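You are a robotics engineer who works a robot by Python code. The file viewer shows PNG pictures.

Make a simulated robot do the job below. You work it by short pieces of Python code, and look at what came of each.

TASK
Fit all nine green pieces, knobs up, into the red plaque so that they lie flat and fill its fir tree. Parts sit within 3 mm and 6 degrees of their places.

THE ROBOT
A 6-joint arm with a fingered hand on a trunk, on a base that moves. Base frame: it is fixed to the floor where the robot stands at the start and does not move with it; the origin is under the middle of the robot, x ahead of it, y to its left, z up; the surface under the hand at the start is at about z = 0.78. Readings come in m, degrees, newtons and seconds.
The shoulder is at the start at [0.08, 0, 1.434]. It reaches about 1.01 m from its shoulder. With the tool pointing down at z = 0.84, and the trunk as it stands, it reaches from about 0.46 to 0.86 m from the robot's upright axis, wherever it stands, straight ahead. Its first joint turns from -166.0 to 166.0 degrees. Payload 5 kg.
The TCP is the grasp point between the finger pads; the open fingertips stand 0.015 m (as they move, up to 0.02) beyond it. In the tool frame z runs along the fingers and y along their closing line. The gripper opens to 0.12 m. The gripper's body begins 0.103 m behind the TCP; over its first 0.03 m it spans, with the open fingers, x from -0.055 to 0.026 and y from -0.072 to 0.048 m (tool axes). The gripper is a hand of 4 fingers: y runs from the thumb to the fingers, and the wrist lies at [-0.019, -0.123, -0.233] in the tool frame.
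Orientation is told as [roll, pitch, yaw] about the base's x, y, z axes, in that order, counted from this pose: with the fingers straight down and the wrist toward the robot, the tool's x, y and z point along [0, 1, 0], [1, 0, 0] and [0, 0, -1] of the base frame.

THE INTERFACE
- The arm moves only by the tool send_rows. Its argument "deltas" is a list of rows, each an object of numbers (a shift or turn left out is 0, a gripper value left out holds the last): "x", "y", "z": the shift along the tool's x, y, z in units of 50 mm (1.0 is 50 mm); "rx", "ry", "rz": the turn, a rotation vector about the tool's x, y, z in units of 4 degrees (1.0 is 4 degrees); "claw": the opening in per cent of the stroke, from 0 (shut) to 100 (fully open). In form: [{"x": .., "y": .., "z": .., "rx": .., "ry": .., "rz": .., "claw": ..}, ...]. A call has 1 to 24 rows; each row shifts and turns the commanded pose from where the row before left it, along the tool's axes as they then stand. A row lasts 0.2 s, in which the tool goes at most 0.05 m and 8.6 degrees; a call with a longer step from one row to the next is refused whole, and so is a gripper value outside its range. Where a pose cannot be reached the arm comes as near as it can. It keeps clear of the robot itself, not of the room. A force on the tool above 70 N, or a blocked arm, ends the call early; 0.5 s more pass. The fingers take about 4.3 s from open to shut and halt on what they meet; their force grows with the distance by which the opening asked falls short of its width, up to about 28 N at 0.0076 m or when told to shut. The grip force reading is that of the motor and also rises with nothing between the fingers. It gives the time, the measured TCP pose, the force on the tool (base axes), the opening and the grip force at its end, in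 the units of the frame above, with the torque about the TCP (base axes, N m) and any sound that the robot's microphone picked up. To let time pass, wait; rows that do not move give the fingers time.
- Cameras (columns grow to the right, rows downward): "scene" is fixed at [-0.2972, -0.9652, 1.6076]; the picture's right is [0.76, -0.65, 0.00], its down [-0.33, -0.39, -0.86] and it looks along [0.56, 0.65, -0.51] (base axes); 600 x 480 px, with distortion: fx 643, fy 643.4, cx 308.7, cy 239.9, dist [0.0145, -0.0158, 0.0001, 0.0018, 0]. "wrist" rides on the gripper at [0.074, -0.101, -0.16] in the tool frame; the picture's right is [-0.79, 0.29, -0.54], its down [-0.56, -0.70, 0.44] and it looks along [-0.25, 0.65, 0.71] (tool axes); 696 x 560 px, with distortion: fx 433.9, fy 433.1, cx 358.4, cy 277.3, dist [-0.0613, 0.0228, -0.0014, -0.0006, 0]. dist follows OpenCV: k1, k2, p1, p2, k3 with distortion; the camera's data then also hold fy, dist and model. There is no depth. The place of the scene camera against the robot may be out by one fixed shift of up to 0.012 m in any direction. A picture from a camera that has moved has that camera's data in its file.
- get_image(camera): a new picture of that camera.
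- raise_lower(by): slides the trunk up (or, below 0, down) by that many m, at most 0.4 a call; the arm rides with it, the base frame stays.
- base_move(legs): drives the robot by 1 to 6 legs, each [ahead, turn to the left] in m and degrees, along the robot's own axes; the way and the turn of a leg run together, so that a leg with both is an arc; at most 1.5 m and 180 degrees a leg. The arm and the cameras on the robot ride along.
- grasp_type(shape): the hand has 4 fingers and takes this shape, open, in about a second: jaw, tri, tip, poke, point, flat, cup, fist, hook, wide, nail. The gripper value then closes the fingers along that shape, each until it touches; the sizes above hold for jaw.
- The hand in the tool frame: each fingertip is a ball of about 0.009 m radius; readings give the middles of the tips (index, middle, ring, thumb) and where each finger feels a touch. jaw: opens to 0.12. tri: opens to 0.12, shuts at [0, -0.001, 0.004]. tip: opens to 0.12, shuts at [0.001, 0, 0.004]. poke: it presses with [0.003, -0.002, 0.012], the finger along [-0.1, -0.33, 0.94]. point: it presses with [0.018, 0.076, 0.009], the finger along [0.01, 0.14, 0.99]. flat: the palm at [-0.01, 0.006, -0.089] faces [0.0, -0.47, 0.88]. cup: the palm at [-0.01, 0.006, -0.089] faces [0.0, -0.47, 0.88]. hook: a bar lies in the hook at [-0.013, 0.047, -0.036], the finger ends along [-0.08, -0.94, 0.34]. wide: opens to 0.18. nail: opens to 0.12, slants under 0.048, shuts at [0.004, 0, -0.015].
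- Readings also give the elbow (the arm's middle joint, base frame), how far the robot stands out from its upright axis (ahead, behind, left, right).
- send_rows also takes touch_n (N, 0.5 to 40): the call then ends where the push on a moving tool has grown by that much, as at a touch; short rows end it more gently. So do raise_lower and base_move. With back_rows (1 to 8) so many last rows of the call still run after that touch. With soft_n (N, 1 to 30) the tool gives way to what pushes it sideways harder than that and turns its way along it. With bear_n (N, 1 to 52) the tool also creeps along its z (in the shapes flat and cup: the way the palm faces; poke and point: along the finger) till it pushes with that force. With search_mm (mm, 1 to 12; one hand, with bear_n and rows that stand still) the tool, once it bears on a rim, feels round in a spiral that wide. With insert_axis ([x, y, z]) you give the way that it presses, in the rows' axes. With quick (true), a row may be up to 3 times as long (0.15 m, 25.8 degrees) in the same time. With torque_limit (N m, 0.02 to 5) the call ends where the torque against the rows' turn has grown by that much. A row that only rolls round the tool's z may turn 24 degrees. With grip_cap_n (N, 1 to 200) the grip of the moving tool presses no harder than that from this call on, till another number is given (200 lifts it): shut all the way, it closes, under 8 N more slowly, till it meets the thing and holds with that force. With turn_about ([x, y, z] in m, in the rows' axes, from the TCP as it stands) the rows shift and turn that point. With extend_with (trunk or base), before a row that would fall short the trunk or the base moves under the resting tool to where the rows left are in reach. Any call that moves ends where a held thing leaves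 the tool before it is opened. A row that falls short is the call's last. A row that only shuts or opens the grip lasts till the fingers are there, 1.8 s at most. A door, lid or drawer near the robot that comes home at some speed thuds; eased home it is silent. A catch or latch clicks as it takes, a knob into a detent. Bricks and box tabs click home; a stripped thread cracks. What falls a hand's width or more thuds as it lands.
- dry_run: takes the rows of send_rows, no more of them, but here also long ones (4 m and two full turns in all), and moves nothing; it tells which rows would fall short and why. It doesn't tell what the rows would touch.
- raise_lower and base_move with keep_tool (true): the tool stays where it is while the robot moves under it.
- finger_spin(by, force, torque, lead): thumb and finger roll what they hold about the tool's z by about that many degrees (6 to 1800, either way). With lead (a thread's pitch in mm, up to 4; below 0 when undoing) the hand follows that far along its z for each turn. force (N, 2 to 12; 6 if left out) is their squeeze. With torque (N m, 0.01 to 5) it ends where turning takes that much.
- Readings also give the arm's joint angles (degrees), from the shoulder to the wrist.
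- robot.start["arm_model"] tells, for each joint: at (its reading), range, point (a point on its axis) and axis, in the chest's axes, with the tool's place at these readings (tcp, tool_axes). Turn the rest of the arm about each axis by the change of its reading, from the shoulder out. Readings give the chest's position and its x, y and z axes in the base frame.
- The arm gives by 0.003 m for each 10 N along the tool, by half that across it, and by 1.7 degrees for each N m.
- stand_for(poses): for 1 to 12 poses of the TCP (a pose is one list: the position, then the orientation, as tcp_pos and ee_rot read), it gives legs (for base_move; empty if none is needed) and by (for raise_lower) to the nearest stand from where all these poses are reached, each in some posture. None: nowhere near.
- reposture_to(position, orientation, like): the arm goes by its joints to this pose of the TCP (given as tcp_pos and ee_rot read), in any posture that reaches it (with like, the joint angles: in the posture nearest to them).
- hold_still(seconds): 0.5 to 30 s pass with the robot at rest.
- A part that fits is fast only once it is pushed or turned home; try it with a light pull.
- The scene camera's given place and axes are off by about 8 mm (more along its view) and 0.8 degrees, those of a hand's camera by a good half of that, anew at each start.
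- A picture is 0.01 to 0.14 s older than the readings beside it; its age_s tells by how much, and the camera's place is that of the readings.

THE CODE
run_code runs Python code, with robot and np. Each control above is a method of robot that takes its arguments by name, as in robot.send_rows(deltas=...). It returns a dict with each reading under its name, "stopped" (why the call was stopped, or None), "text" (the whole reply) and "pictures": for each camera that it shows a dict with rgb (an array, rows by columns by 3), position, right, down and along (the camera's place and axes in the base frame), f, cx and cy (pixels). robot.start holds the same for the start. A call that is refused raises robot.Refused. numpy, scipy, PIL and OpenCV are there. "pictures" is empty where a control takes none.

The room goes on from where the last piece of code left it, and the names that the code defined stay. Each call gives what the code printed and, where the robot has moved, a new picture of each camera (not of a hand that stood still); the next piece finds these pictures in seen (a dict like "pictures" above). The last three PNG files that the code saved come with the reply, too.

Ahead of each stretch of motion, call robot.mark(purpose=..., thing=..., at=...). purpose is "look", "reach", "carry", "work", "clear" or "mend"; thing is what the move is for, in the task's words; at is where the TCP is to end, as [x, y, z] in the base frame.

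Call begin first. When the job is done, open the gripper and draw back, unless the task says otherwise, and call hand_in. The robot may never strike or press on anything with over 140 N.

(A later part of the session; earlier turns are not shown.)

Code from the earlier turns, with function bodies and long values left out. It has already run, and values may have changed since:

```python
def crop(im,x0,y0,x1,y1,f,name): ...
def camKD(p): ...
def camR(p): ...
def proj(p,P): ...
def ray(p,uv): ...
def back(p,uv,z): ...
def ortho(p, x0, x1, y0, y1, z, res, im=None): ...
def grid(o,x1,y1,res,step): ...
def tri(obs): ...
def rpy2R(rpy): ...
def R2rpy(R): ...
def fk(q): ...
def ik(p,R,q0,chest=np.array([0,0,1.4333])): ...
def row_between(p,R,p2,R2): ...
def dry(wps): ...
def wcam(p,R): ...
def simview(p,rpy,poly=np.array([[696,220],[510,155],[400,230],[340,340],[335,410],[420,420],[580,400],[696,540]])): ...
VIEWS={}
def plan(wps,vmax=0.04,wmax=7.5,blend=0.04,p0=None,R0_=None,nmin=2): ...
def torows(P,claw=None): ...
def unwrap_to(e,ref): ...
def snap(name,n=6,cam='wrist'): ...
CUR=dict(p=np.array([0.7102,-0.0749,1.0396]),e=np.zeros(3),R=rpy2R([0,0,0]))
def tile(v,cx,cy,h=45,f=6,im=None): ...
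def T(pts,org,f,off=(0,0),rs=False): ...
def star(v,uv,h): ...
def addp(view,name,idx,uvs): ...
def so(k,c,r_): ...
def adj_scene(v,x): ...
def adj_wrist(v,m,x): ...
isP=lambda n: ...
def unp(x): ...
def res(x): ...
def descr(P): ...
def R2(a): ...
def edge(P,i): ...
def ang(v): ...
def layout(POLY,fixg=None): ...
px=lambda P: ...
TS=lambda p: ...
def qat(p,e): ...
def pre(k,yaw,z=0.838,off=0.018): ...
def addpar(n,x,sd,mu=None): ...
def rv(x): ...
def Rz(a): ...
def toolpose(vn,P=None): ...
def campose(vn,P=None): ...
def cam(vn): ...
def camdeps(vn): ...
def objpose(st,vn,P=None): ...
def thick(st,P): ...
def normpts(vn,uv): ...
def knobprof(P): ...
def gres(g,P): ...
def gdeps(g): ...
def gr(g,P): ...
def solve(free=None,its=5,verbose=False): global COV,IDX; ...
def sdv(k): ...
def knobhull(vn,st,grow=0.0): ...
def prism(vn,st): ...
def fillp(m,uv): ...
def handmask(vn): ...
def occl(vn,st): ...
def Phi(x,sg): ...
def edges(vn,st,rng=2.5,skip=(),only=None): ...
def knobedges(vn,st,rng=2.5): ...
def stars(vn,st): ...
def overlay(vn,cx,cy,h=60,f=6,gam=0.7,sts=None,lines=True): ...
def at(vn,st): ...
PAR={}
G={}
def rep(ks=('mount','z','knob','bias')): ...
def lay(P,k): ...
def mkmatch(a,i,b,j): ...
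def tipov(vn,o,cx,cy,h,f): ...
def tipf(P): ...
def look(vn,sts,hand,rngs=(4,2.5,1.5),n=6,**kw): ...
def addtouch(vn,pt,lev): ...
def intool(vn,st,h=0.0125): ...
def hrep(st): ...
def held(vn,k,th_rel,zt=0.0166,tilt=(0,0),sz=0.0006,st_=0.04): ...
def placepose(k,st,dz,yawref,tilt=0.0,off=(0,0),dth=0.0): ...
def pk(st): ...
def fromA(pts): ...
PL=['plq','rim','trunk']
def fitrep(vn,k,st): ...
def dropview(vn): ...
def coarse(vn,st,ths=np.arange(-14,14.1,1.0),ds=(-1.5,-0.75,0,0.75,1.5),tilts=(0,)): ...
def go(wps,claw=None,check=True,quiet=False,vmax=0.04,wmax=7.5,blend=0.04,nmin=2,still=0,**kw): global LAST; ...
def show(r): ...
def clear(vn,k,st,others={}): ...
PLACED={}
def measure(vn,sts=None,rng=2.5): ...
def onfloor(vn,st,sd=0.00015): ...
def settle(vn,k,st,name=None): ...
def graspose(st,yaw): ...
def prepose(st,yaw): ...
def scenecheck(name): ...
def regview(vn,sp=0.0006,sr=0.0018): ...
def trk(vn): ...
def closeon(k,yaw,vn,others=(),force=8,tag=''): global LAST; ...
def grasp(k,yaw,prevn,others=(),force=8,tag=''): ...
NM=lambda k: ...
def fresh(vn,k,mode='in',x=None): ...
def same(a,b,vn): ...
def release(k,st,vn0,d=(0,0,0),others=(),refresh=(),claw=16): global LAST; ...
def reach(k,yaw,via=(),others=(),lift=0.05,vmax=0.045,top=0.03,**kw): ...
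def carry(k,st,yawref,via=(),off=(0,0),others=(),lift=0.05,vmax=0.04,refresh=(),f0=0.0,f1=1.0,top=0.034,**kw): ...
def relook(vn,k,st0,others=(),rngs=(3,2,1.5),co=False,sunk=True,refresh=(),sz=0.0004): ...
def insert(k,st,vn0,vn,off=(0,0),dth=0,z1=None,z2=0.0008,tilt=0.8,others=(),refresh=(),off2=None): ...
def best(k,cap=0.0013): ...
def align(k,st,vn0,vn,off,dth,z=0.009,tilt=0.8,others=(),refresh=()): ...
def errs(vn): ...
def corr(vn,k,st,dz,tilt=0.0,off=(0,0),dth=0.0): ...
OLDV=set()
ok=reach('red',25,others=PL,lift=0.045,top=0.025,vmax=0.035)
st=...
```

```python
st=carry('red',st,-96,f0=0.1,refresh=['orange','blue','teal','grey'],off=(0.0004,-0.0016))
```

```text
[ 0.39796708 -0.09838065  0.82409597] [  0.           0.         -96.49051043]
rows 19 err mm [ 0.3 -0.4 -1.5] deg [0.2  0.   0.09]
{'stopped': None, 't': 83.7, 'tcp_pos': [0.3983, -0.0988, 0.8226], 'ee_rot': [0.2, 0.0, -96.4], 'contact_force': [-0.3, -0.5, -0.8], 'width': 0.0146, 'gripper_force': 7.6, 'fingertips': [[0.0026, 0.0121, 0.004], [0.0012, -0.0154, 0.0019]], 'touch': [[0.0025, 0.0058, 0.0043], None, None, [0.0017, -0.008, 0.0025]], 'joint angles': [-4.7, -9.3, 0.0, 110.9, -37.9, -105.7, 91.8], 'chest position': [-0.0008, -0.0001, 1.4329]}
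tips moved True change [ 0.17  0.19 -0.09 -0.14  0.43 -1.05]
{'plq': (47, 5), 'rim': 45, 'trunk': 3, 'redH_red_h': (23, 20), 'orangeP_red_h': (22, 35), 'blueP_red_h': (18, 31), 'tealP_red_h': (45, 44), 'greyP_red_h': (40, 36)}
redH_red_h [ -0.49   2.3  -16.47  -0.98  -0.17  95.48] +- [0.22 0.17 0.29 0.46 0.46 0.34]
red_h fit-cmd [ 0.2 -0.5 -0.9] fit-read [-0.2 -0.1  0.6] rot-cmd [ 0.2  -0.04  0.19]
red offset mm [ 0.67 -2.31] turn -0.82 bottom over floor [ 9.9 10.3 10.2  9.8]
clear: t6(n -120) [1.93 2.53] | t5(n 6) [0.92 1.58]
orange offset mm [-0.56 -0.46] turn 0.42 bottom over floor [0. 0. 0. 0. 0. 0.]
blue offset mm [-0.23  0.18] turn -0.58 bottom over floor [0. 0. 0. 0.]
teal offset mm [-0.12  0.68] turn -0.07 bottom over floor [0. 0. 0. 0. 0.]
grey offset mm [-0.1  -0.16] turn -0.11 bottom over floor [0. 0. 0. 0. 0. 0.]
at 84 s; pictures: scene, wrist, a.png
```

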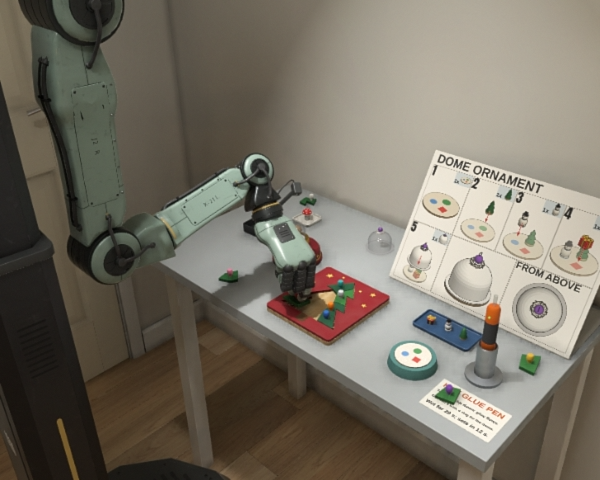

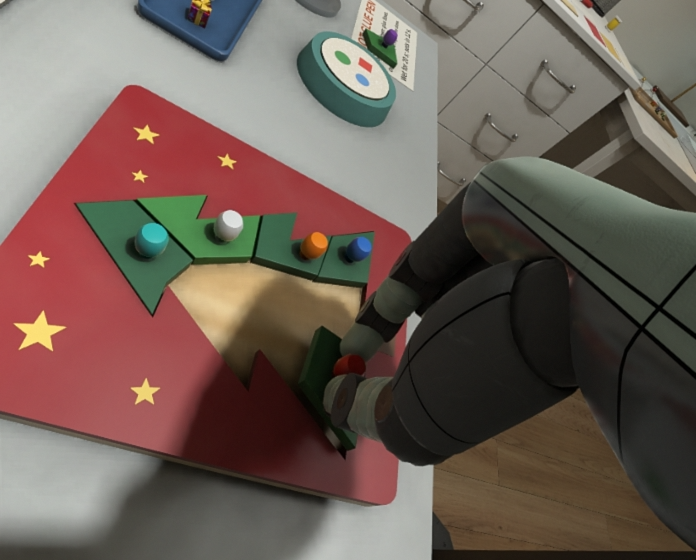

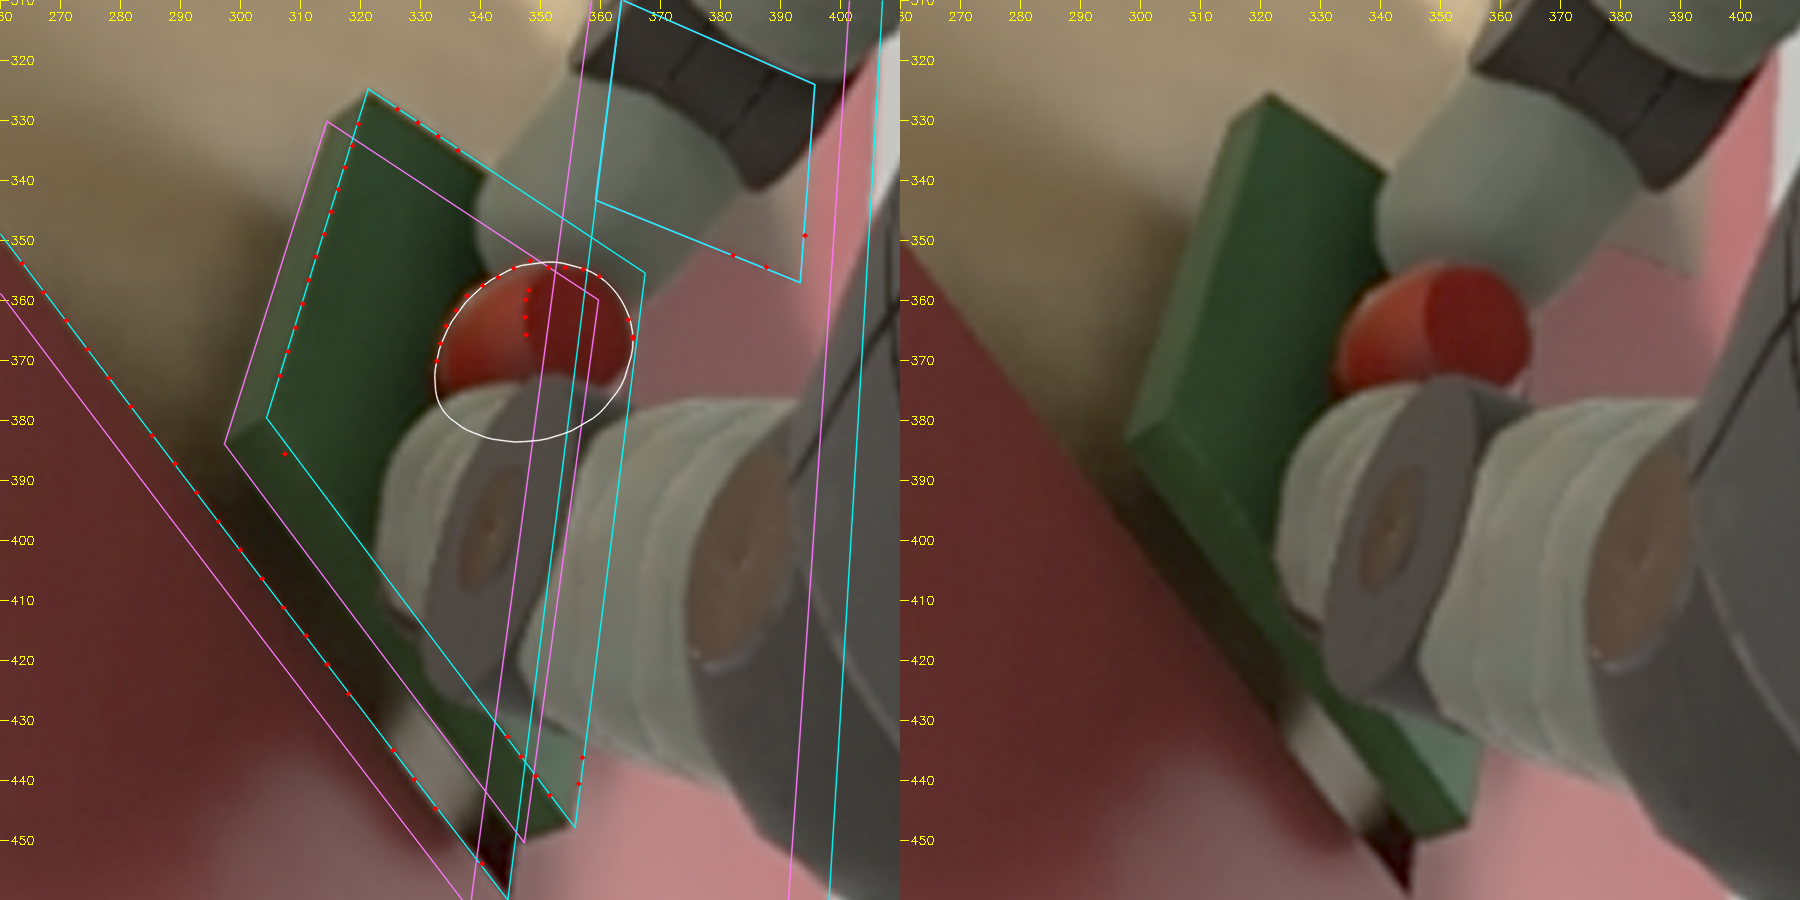

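```python
VIEWS['red_h']['sts'].append('purple0')
for rng in (3,1.5): print(measure('red_h',['purple0'],rng));solve(its=3)
st=insert('red',st,'red_h','red_d',off=np.array([0.6,-1.3]),z1=0.008,off2=(-0.2,0.6))
```

```text
{'purple0': (14, 19)}
{'purple0': (14, 19)}
[-0.36607389  0.62879667 -2.33708479] [0.62824274 0.13112602 0.83131216]
rows 7 err mm [-0.1  0.7 -0.7] deg [-0.23  0.07  0.16]
{'stopped': None, 't': 85.3, 'tcp_pos': [0.3967, -0.0952, 0.8139], 'ee_rot': [0.4, 0.2, -95.5], 'contact_force': [-0.6, -0.9, -0.6], 'width': 0.0146, 'gripper_force': 7.8, 'fingertips': [[0.0026, 0.0121, 0.004], [0.0012, -0.0154, 0.0019]], 'touch': [[0.0031, 0.0064, 0.0041], None, None, [0.0019, -0.0067, 0.0032]], 'joint angles': [-5.4, -10.1, 0.0, 110.1, -37.6, -104.2, 92.9], 'chest position': [-0.0007, -0.0001, 1.4329]}
tips moved False change [ 0.34 -0.29 -0.26 -0.66 -0.13  0.5 ]
{'plq': (36, 6), 'rim': 43, 'trunk': 1, 'blueP_red_h': (13, 34), 'orangeP_red_h': (24, 35), 'tealP_red_h': (44, 43), 'greyP_red_h': (38, 40), 'redH_red_d': (20, 18)}
redH_red_d [ -0.25   2.09 -16.56  -1.41  -0.14  95.97] +- [0.19 0.16 0.23 0.4  0.37 0.3 ]
red_d fit-cmd [-0.5  0.3 -0.1] fit-read [-0.4 -0.3  0.5] rot-cmd [-0.05 -0.1   0.15]
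red offset mm [-1.27  0.9 ] turn 0.46 bottom over floor [0.9 1.4 1.4 0.9]
clear: t6(n -120) [0.82 0.53] | t5(n 6) [-0.3  -0.71]
at 85 s; pictures: scene, wrist, a.png
```

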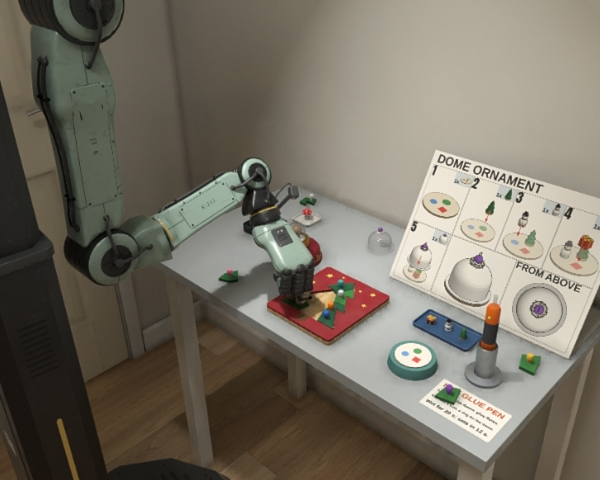

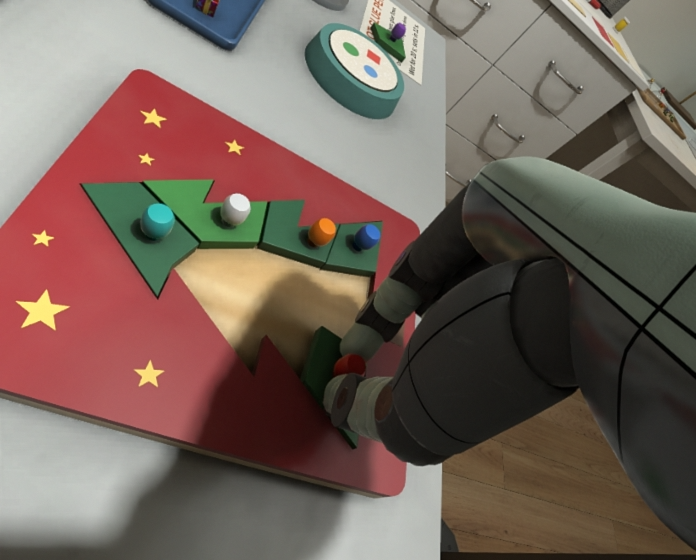

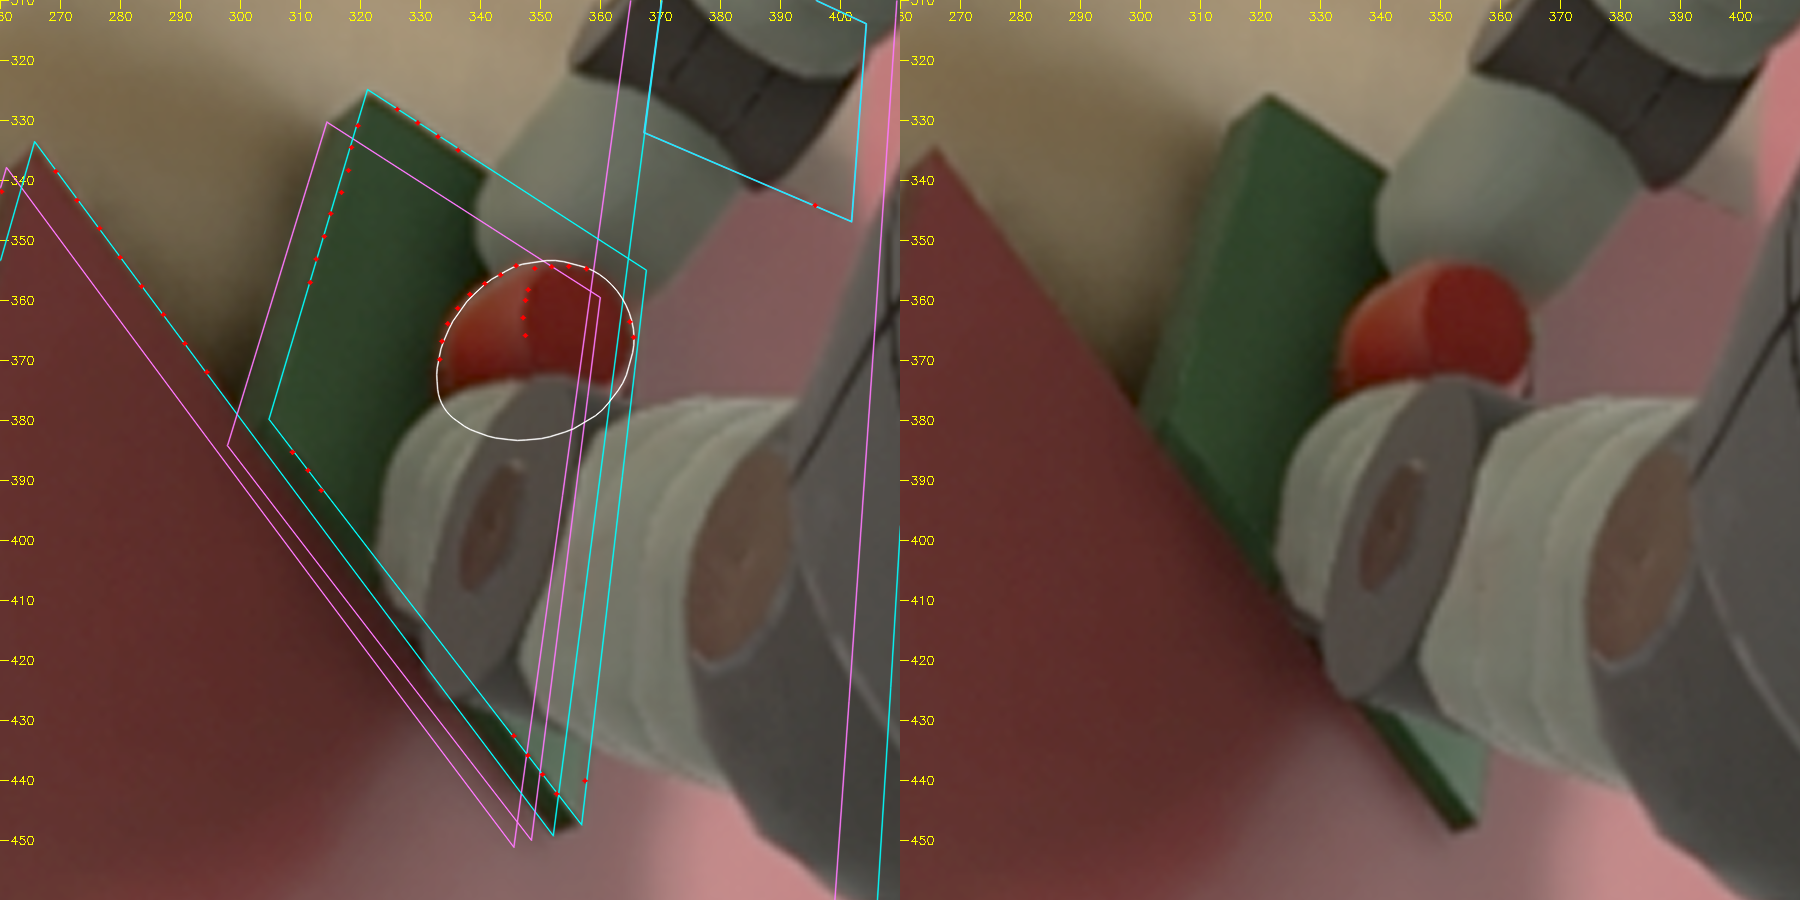

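```python
release('red',st,'red_d',(0,0,0),['purple0'])
print({k[2]:np.median(abs(gr(g,PAR)*g['sd'])).round(2) for k,g in G.items() if len(k)>2 and k[1]=='red_r' and k[0]=='e'})
```

```text
{'stopped': None, 't': 86.5, 'tcp_pos': [0.3968, -0.0951, 0.814], 'ee_rot': [0.4, 0.2, -95.5], 'contact_force': [-0.6, -0.7, -0.1], 'mean force': [-0.23, -0.41, 0.15], 'width': 0.0189, 'gripper_force': 0.0, 'fingertips': [[0.0033, 0.0152, 0.0039], [-0.0002, -0.0164, 0.0029]], 'joint angles': [-5.4, -10.1, 0.0, 110.2, -37.6, -104.2, 92.9], 'chest position': [-0.0007, -0.0001, 1.4329]}
{'plq': (34, 6), 'rim': 48, 'trunk': 1, 'purple0': (14, 19), 'blueP_red_h': (13, 33), 'orangeP_red_h': (24, 35), 'tealP_red_h': (44, 43), 'greyP_red_h': (37, 39), 'redP': (7, 24)}
red offset mm [-0.4   0.91] turn -0.20 bottom over floor [0. 0. 0. 0.]
clear: t6(n -120) [0.04 0.2 ] | t5(n 6) [0.39 0.53]
{'plq': np.float64(0.06), 'rim': np.float64(0.03), 'trunk': np.float64(0.07), 'purple0': np.float64(0.21), 'blueP_red_h': np.float64(0.1), 'orangeP_red_h': np.float64(0.06), 'tealP_red_h': np.float64(0.03), 'greyP_red_h': np.float64(0.08), 'redP': np.float64(0.12)}
at 87 s; pictures: scene, wrist, a.png
```

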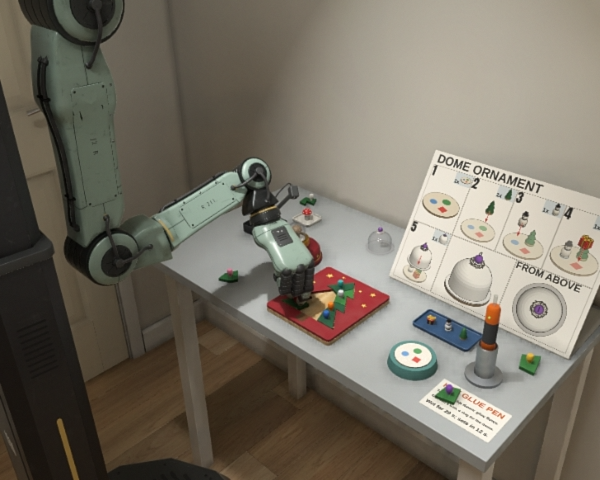

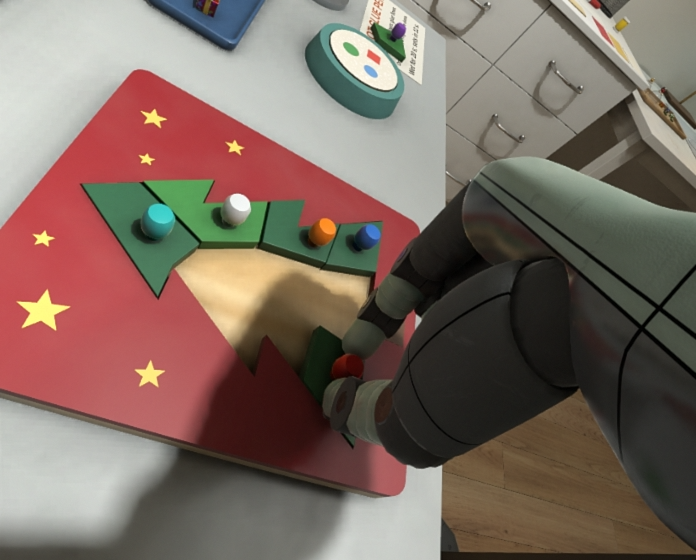

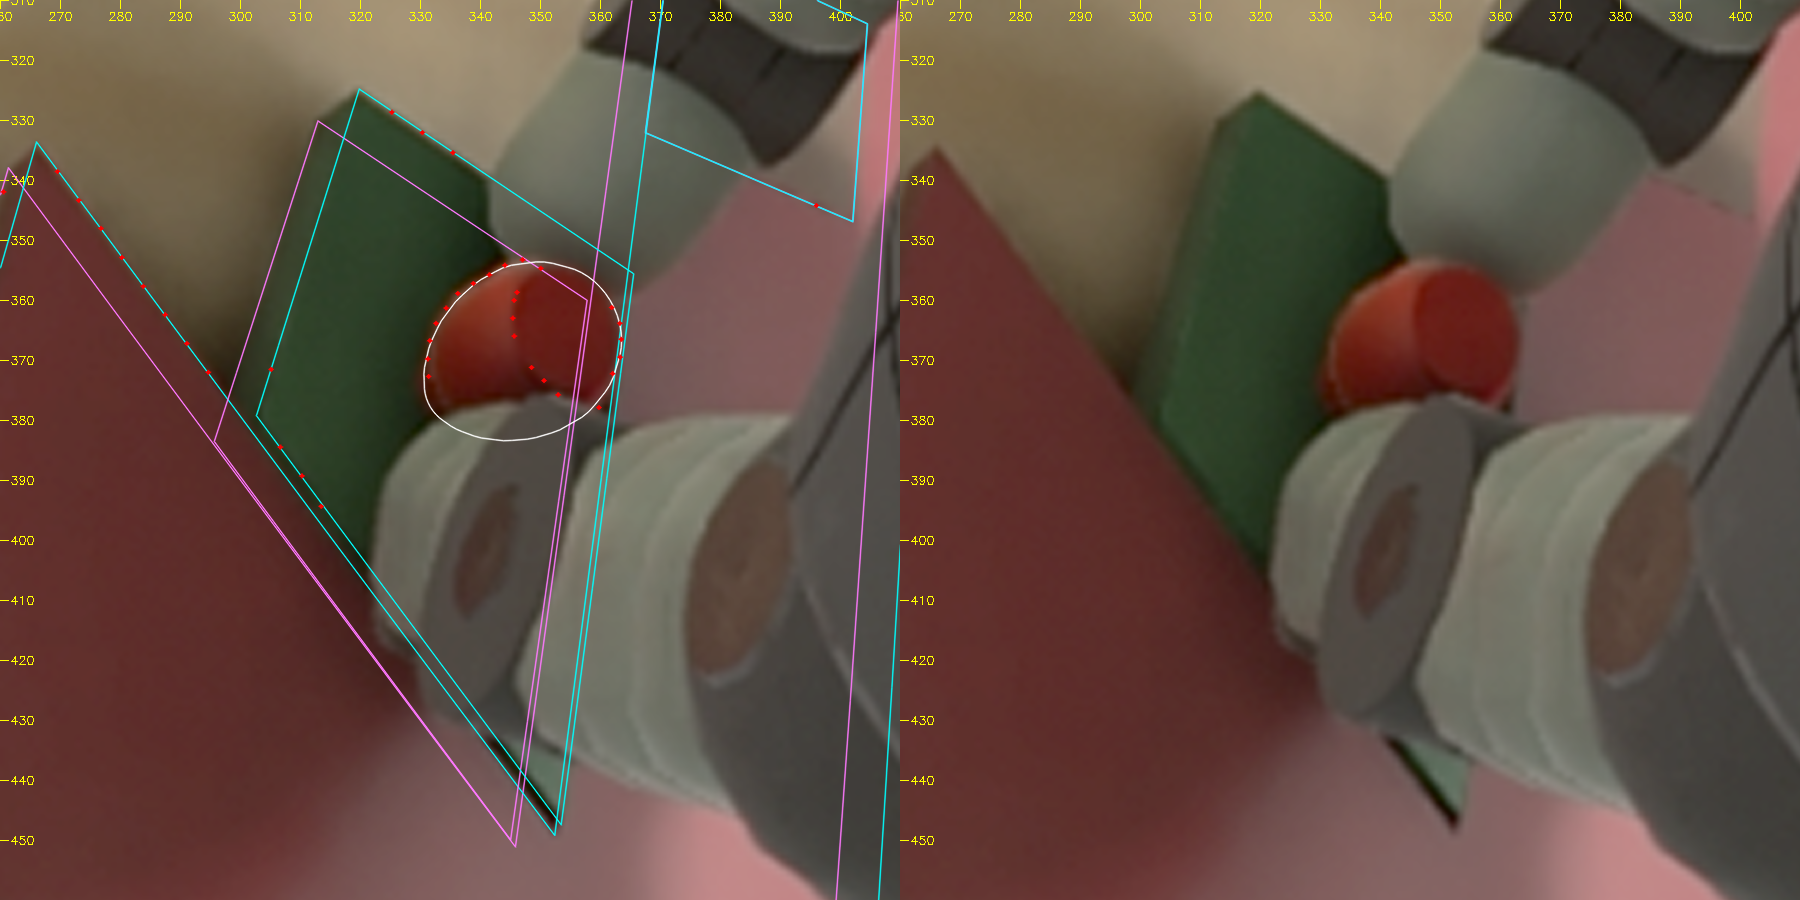

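```python
ok=reach('pink',-63,others=PL,lift=0.04,top=0.018,vmax=0.03,claw=19)
```

```text
rows 11 err mm [-1.   0.   0.7] deg [0.  0.  0.2]
{'stopped': None, 't': 89.0, 'tcp_pos': [0.35, 0.0907, 0.8287], 'ee_rot': [0.0, 0.0, -62.8], 'contact_force': [-0.5, 0.5, -0.2], 'width': 0.0204, 'gripper_force': 0.1, 'fingertips': [[0.0009, 0.0208, 0.0056], [0.0001, -0.0225, 0.0039]], 'joint angles': [-44.3, -14.6, 0.0, 116.3, -37.7, -109.7, 96.5], 'chest position': [-0.0009, -0.0003, 1.4329]}
{'pink0': (41, 34), 'plq': (39, 6), 'rim': 42, 'trunk': 0}
pink_pre fit-cmd [-0.8  0.6 -0.5] fit-read [ 0.3  0.6 -1.2] rot-cmd [-0.07 -0.17  0.34]
at 89 s; pictures: scene, wrist, b.png
```

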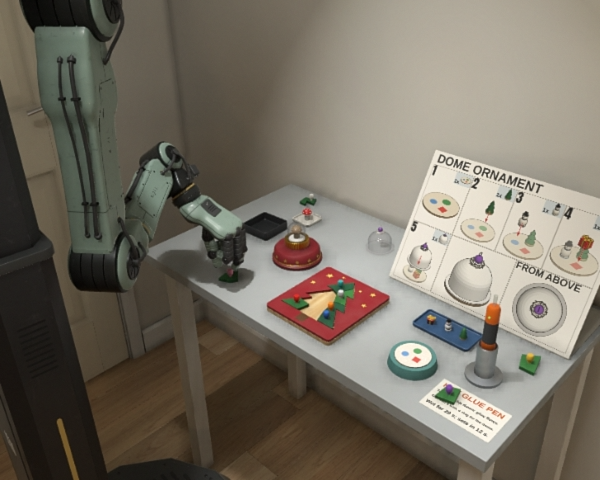

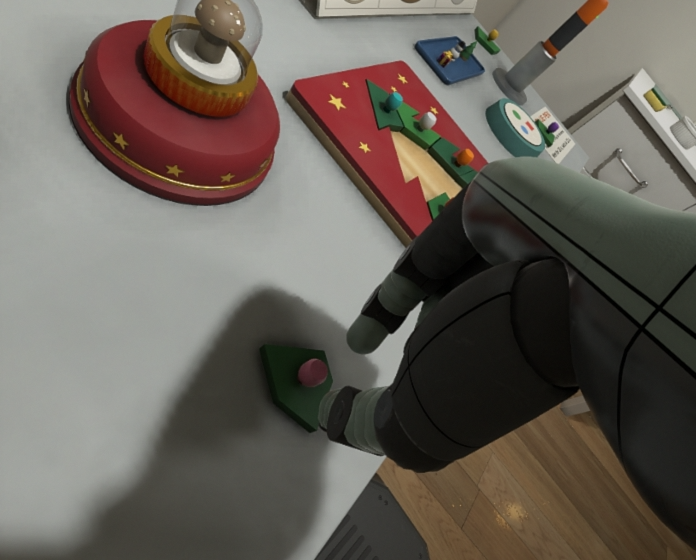

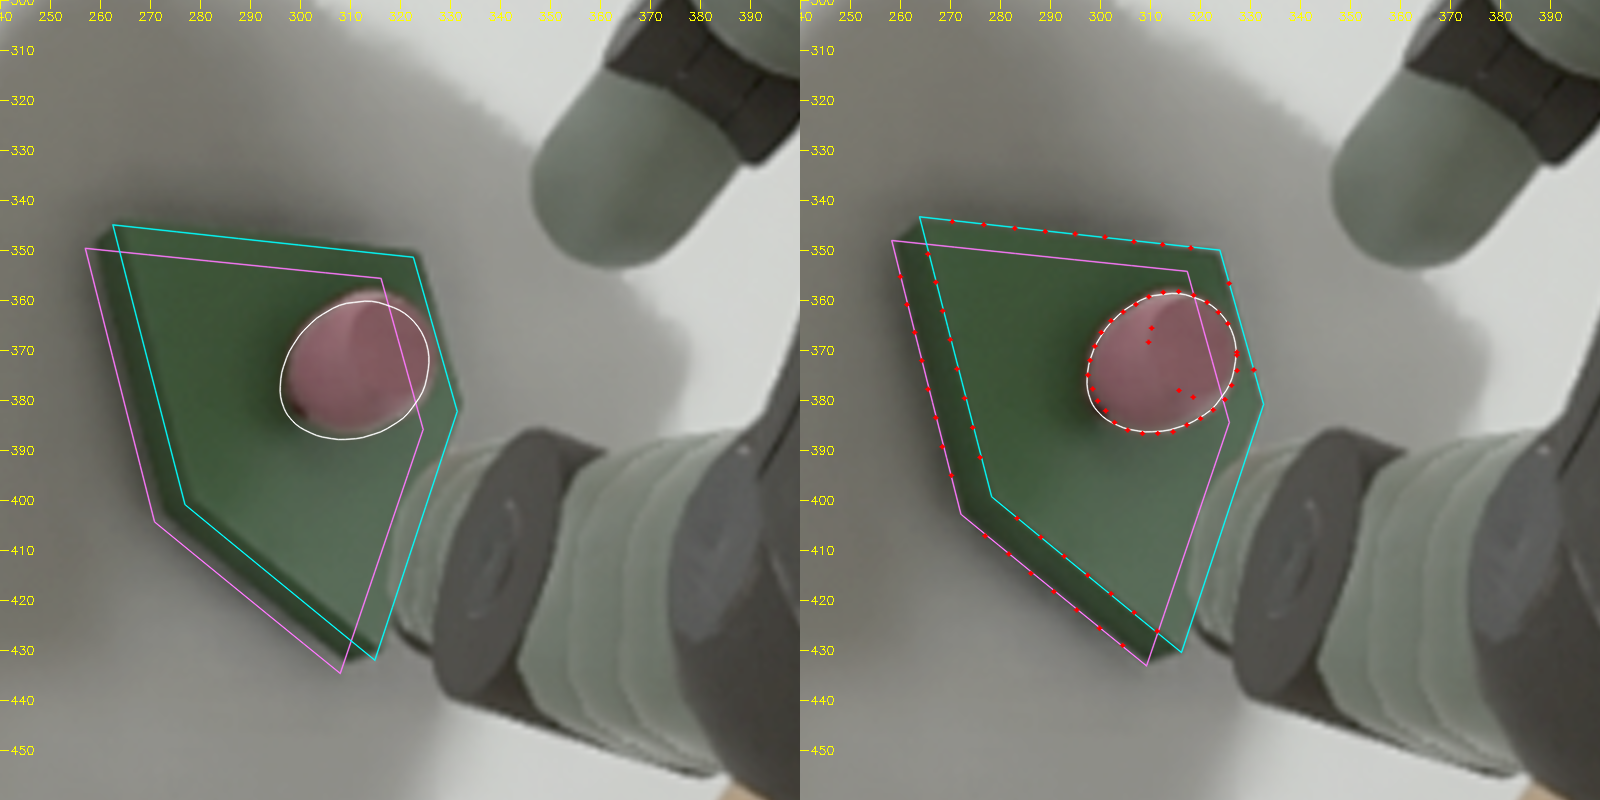

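```python
def graspose(st,yaw):
    R=rpy2R([0,0,yaw]);return np.r_[PAR['p:'+st][:2],PAR['z'][0]+PAR['z'][1]]-R@[0.002,-0.0005,0.0177]-[0,0.0003,0]
st=grasp('pink',-63,'pink_pre',PL)
```

```text
rows 6 err mm [ 0.3  0.9 -0.1] deg [0.  0.  0.2]
{'stopped': None, 't': 90.3, 'tcp_pos': [0.3588, 0.0945, 0.8043], 'ee_rot': [0.0, 0.0, -62.8], 'contact_force': [0.8, -0.5, 0.3], 'width': 0.0204, 'gripper_force': 0.0, 'fingertips': [[0.0009, 0.0208, 0.0056], [0.0001, -0.0225, 0.0039]], 'joint angles': [-43.7, -13.7, 0.0, 111.7, -37.0, -106.3, 98.3], 'chest position': [-0.0007, -0.0001, 1.4329]}
{'pink0': (24, 23), 'plq': (34, 6), 'rim': 47, 'trunk': 0} [ 2.21 -0.01  5.2 ]
pink_g fit-cmd [-0.6  0.8  0.1] fit-read [-0.9 -0.1  0.2] rot-cmd [-0.13 -0.05  0.31]
[0.   0.   0.72]
{'stopped': None, 't': 92.4, 'tcp_pos': [0.3589, 0.0945, 0.8041], 'ee_rot': [0.0, 0.0, -62.8], 'contact_force': [-0.1, -0.1, 1.1], 'mean force': [0.13, -0.03, 0.7], 'width': 0.0044, 'gripper_force': 3.1, 'fingertips': [[0.0021, 0.0124, 0.0063], [0.0001, -0.0146, 0.0047]], 'touch': [[0.0046, 0.0081, 0.008], None, None, [0.0025, -0.007, 0.0043]], 'joint angles': [-43.7, -13.7, 0.0, 111.6, -37.0, -106.3, 98.4], 'chest position': [-0.0008, -0.0001, 1.4329]}
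{'plq': (35, 6), 'rim': 43, 'trunk': 0, 'pinkH_pink_c': (42, 20)}
pinkH_pink_c [ -1.18   2.82 -16.93  -0.93   0.65 -31.34] +- [0.25 0.16 0.43 0.47 0.4  0.35]
turned by 1.3441167923268154
at 92 s; pictures: scene, wrist, a.png
```

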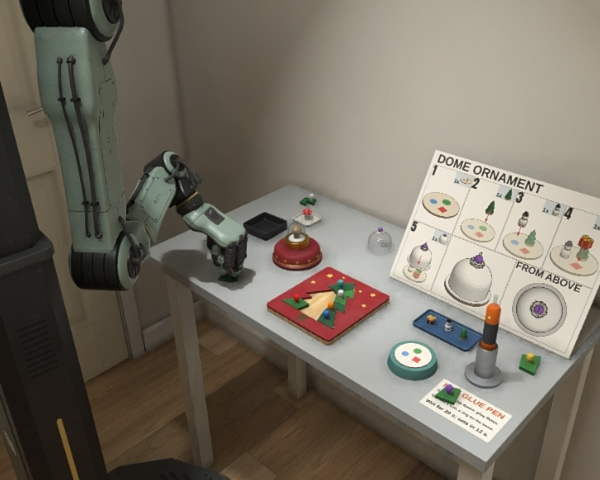

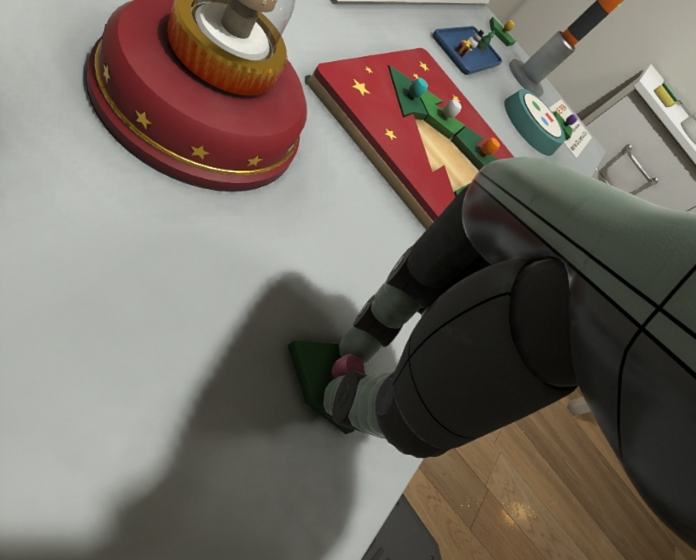

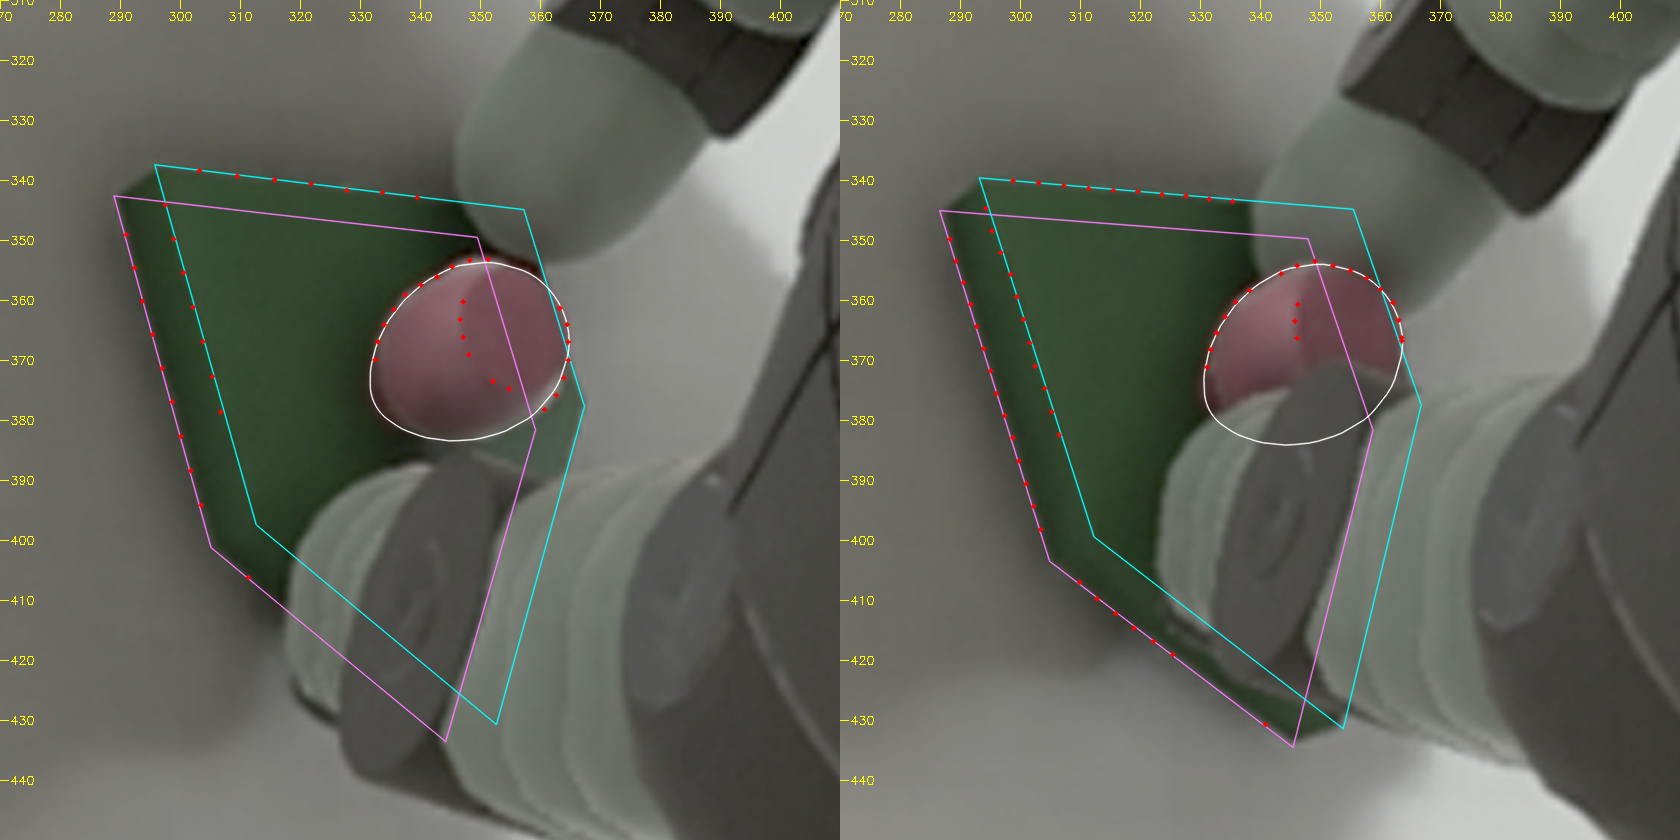

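```python
G.pop(('grip','pink_c'));off,dth=best('pink')
st=carry('pink',st,31,via=[([0.435,0.0,0.852],0.15,0)],lift=0.04,refresh=['orange','blue','teal','grey','red'],off=off*1e-3)
```

```text
best [-1.54 -0.27  0.02] clear [1.57 1.75 2.17 2.11 1.84 1.65]
[ 0.47047169 -0.1189038   0.82463616] [ 0.          0.         31.33891942]
Traceback (most recent call last):
  File "code64", line 3, in <module>
    st=carry('pink',st,31,via=[([0.435,0.0,0.852],0.15,0)],lift=0.04,refresh=['orange','blue','teal','grey','red'],off=off*1e-3)
  File "code49", line 10, in carry
    else: go(w,vmax=vmax,wmax=8.4,blend=bl,still=1,**kw)
          ~~^^^^^^^^^^^^^^^^^^^^^^^^^^^^^^^^^^^^^^^^^^^^
  File "code33", line 12, in go
    d=robot.dry_run(deltas=rows); assert 'every row' in d['text'],d['text']
                                         ^^^^^^^^^^^^^^^^^^^^^^^^
AssertionError: would fall short: row 5, 6, 7, 8, 9, 10, 11, 12, 13, 14, 15, 16 (row 5: the arm would meet the robot's body; short by 0.017 m and 5.0 degrees; another posture of the arm reaches the last pose; with extend_with the robot looks for a place from which the rows are in reach)
fingertips at the last pose, as now bent (base frame): [[0.48, -0.11, 0.819], [0.473, -0.129, 0.892], [0.482, -0.15, 0.9], [0.458, -0.126, 0.821]]
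at 92 s; pictures: scene, wrist
```

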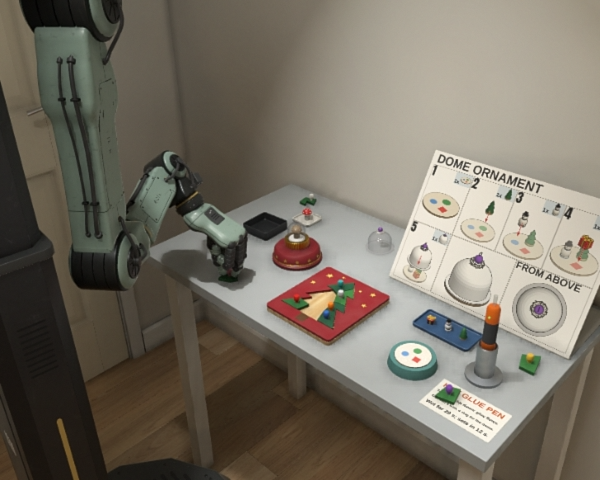

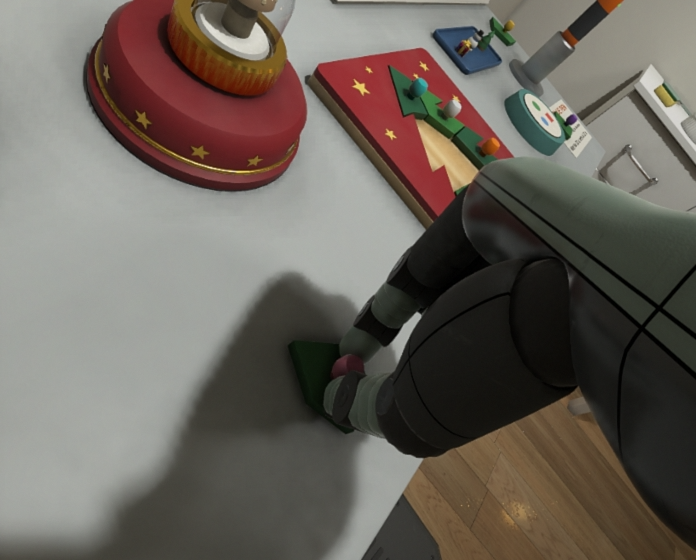

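```python
st=carry('pink',st,31,via=[([0.468,-0.03,0.855],0.12,0)],lift=0.04,refresh=['orange','blue','teal','grey','red'],off=off*1e-3)
```

```text
[ 0.47047169 -0.1189038   0.82463616] [ 0.          0.         31.33891942]
rows 18 err mm [-0.3 -0.4  1.2] deg [0.2  0.2  0.06]
{'stopped': None, 't': 96.5, 'tcp_pos': [0.4702, -0.1193, 0.8258], 'ee_rot': [0.2, 0.2, 31.4], 'contact_force': [0.2, 0.7, 0.0], 'width': 0.0056, 'gripper_force': 3.2, 'fingertips': [[0.0024, 0.013, 0.006], [0.001, -0.0144, 0.004]], 'touch': [[0.0038, 0.0064, 0.0058], None, None, [0.0032, -0.0077, 0.0048]], 'joint angles': [33.8, -3.1, 0.0, 105.3, 33.0, -85.8, -62.6], 'chest position': [-0.0007, -0.0002, 1.4329]}
tips moved True change [ 0.28  0.14  0.06 -0.6   0.86 -2.95]
{'plq': (36, 3), 'rim': 47, 'trunk': 11, 'pinkH_pink_h': (21, 18), 'orangeP_pink_h': (42, 47), 'blueP_pink_h': (10, 0), 'tealP_pink_h': (3, 12), 'greyP_pink_h': (12, 0), 'redP_pink_h': (55, 49)}
pinkH_pink_h [ -0.89   2.98 -16.88  -1.53   1.54 -34.33] +- [0.23 0.18 0.32 0.79 0.55 0.47]
pink_h fit-cmd [-0.2  0.1  0.7] fit-read [ 0.   0.5 -0.5] rot-cmd [ 0.2   0.39 -0.06]
pink offset mm [-1.91 -0.16] turn -3.03 bottom over floor [12.9 12.1 10.9 11.2 11.9]
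clear: t8(n -120) [0.55 2.61] | teal1(n 164) [2.04 3.27] | grey1(n 125) [1.72 3.09]
orange offset mm [-0.46 -0.46] turn -0.05 bottom over floor [0. 0. 0. 0. 0. 0.]
teal offset mm [0.14 0.99] turn 1.01 bottom over floor [0. 0. 0. 0. 0.]
red offset mm [-0.1   0.65] turn 0.24 bottom over floor [0. 0. 0. 0.]
at 96 s; pictures: scene, wrist, a.png
```

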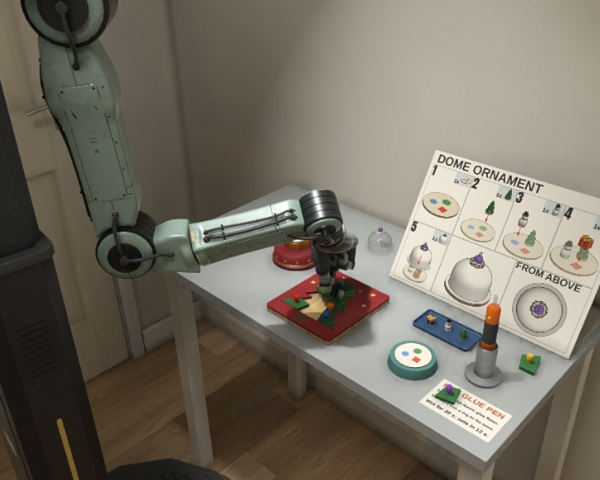

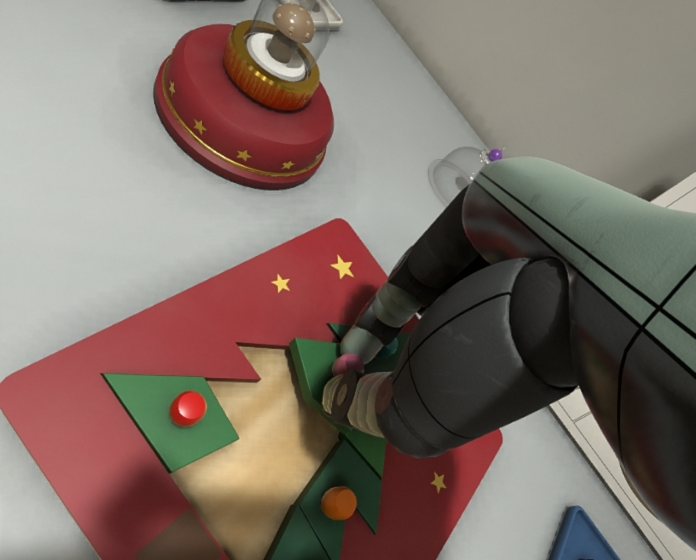

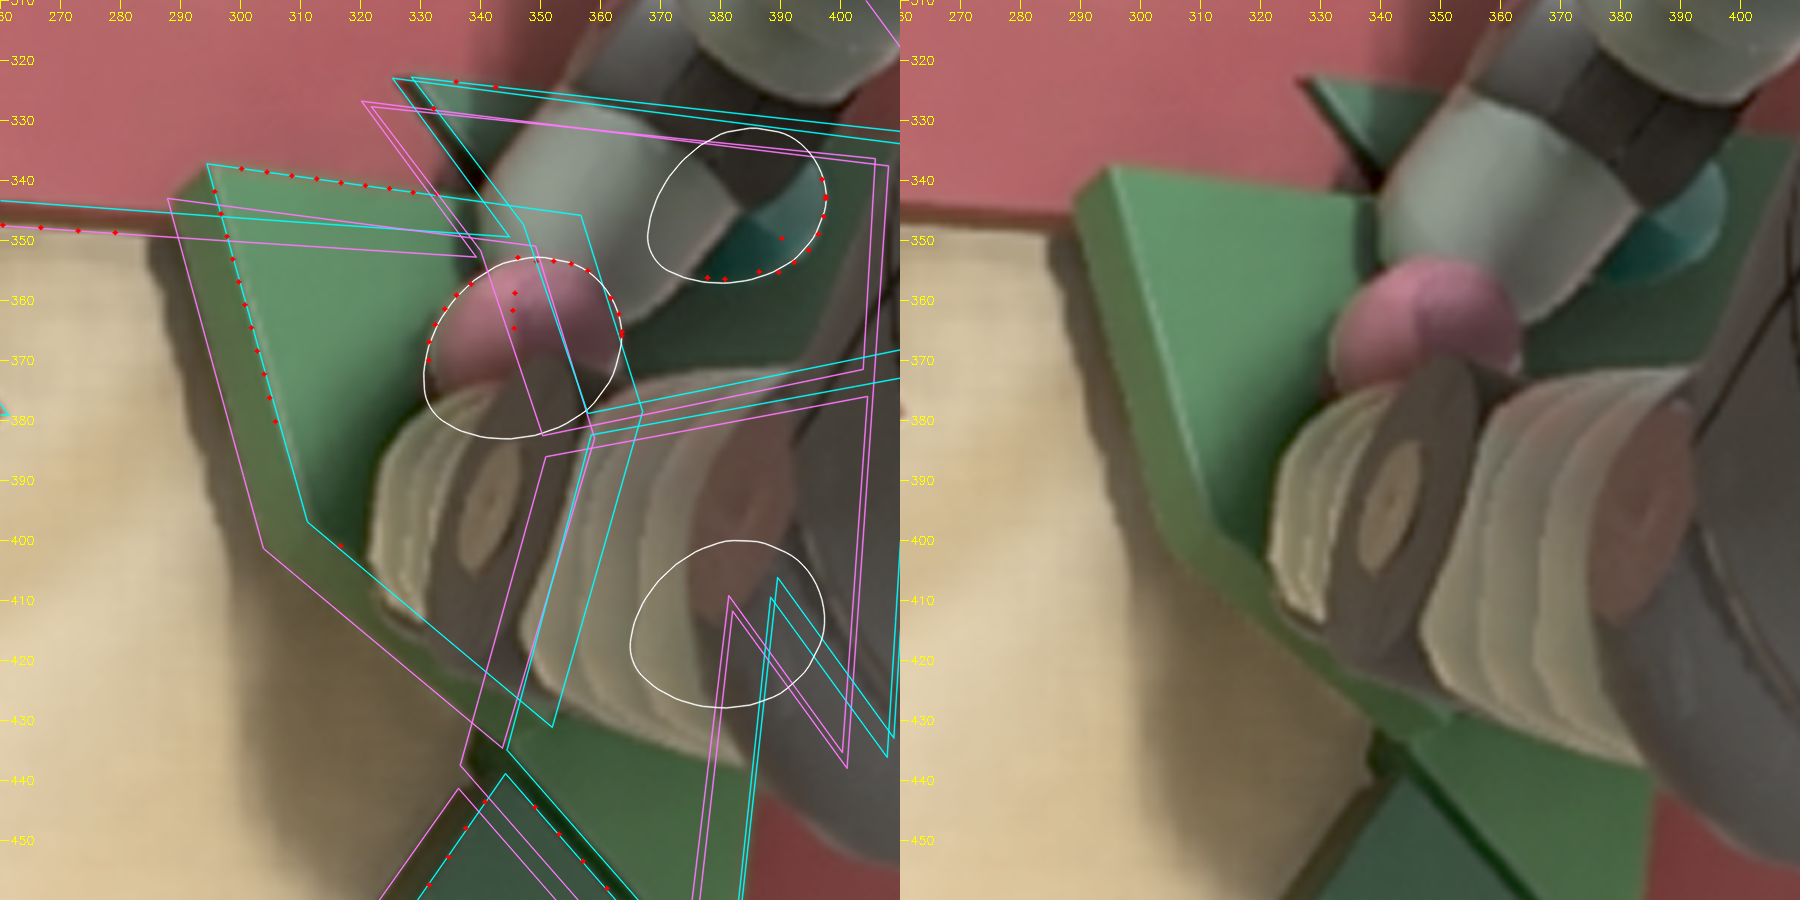

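```python
PLACED['teal']='tealP_red_h'
st=insert('pink',st,'pink_h','pink_d',off=np.array([-1.5,-0.3]),z1=0.0092,tilt=0.6,off2=(0.4,0.2))
```

```text
[ 0.00671437 -0.7925344  -2.36776787] [ 0.76411544 -1.21445597  2.97108838]
rows 9 err mm [-0.1  0.3  0.7] deg [-0.16  0.21  0.09]
{'stopped': None, 't': 98.4, 'tcp_pos': [0.4723, -0.1189, 0.8146], 'ee_rot': [0.6, -1.0, 34.4], 'contact_force': [-0.2, -1.0, 0.2], 'width': 0.0061, 'gripper_force': 3.5, 'fingertips': [[0.002, 0.0135, 0.0051], [-0.0003, -0.0148, 0.0035]], 'touch': [[0.0044, 0.006, 0.006], None, None, [0.0033, -0.0067, 0.0042]], 'joint angles': [34.8, -2.2, 0.0, 102.0, 35.5, -85.7, -67.2], 'chest position': [-0.0007, -0.0002, 1.4329]}
tips moved True change [-0.11 -0.08 -0.   -0.68 -1.33 -0.03]
{'plq': (48, 3), 'rim': 46, 'trunk': 13, 'blueP_red_h': (13, 0), 'orangeP_pink_h': (48, 49), 'tealP_red_h': (1, 4), 'greyP_red_h': (12, 0), 'redP_pink_h': (58, 52), 'pinkH_pink_d': (21, 17)}
pinkH_pink_d [ -0.99   2.9  -16.86  -2.37   0.15 -34.42] +- [0.25 0.18 0.34 0.88 0.55 0.48]
pink_d fit-cmd [-0.3  0.6  0.3] fit-read [-0.2  0.3 -0.5] rot-cmd [-0.18  0.24  0.11]
pink offset mm [0.42 0.25] turn -0.02 bottom over floor [ 0.8  0.1 -0.2  1.1  1.2]
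clear: t8(n -120) [0.17 0.34] | teal1(n 163) [0.46 0.41] | grey1(n 125) [1.13 0.95]
at 98 s; pictures: scene, wrist, a.png
```

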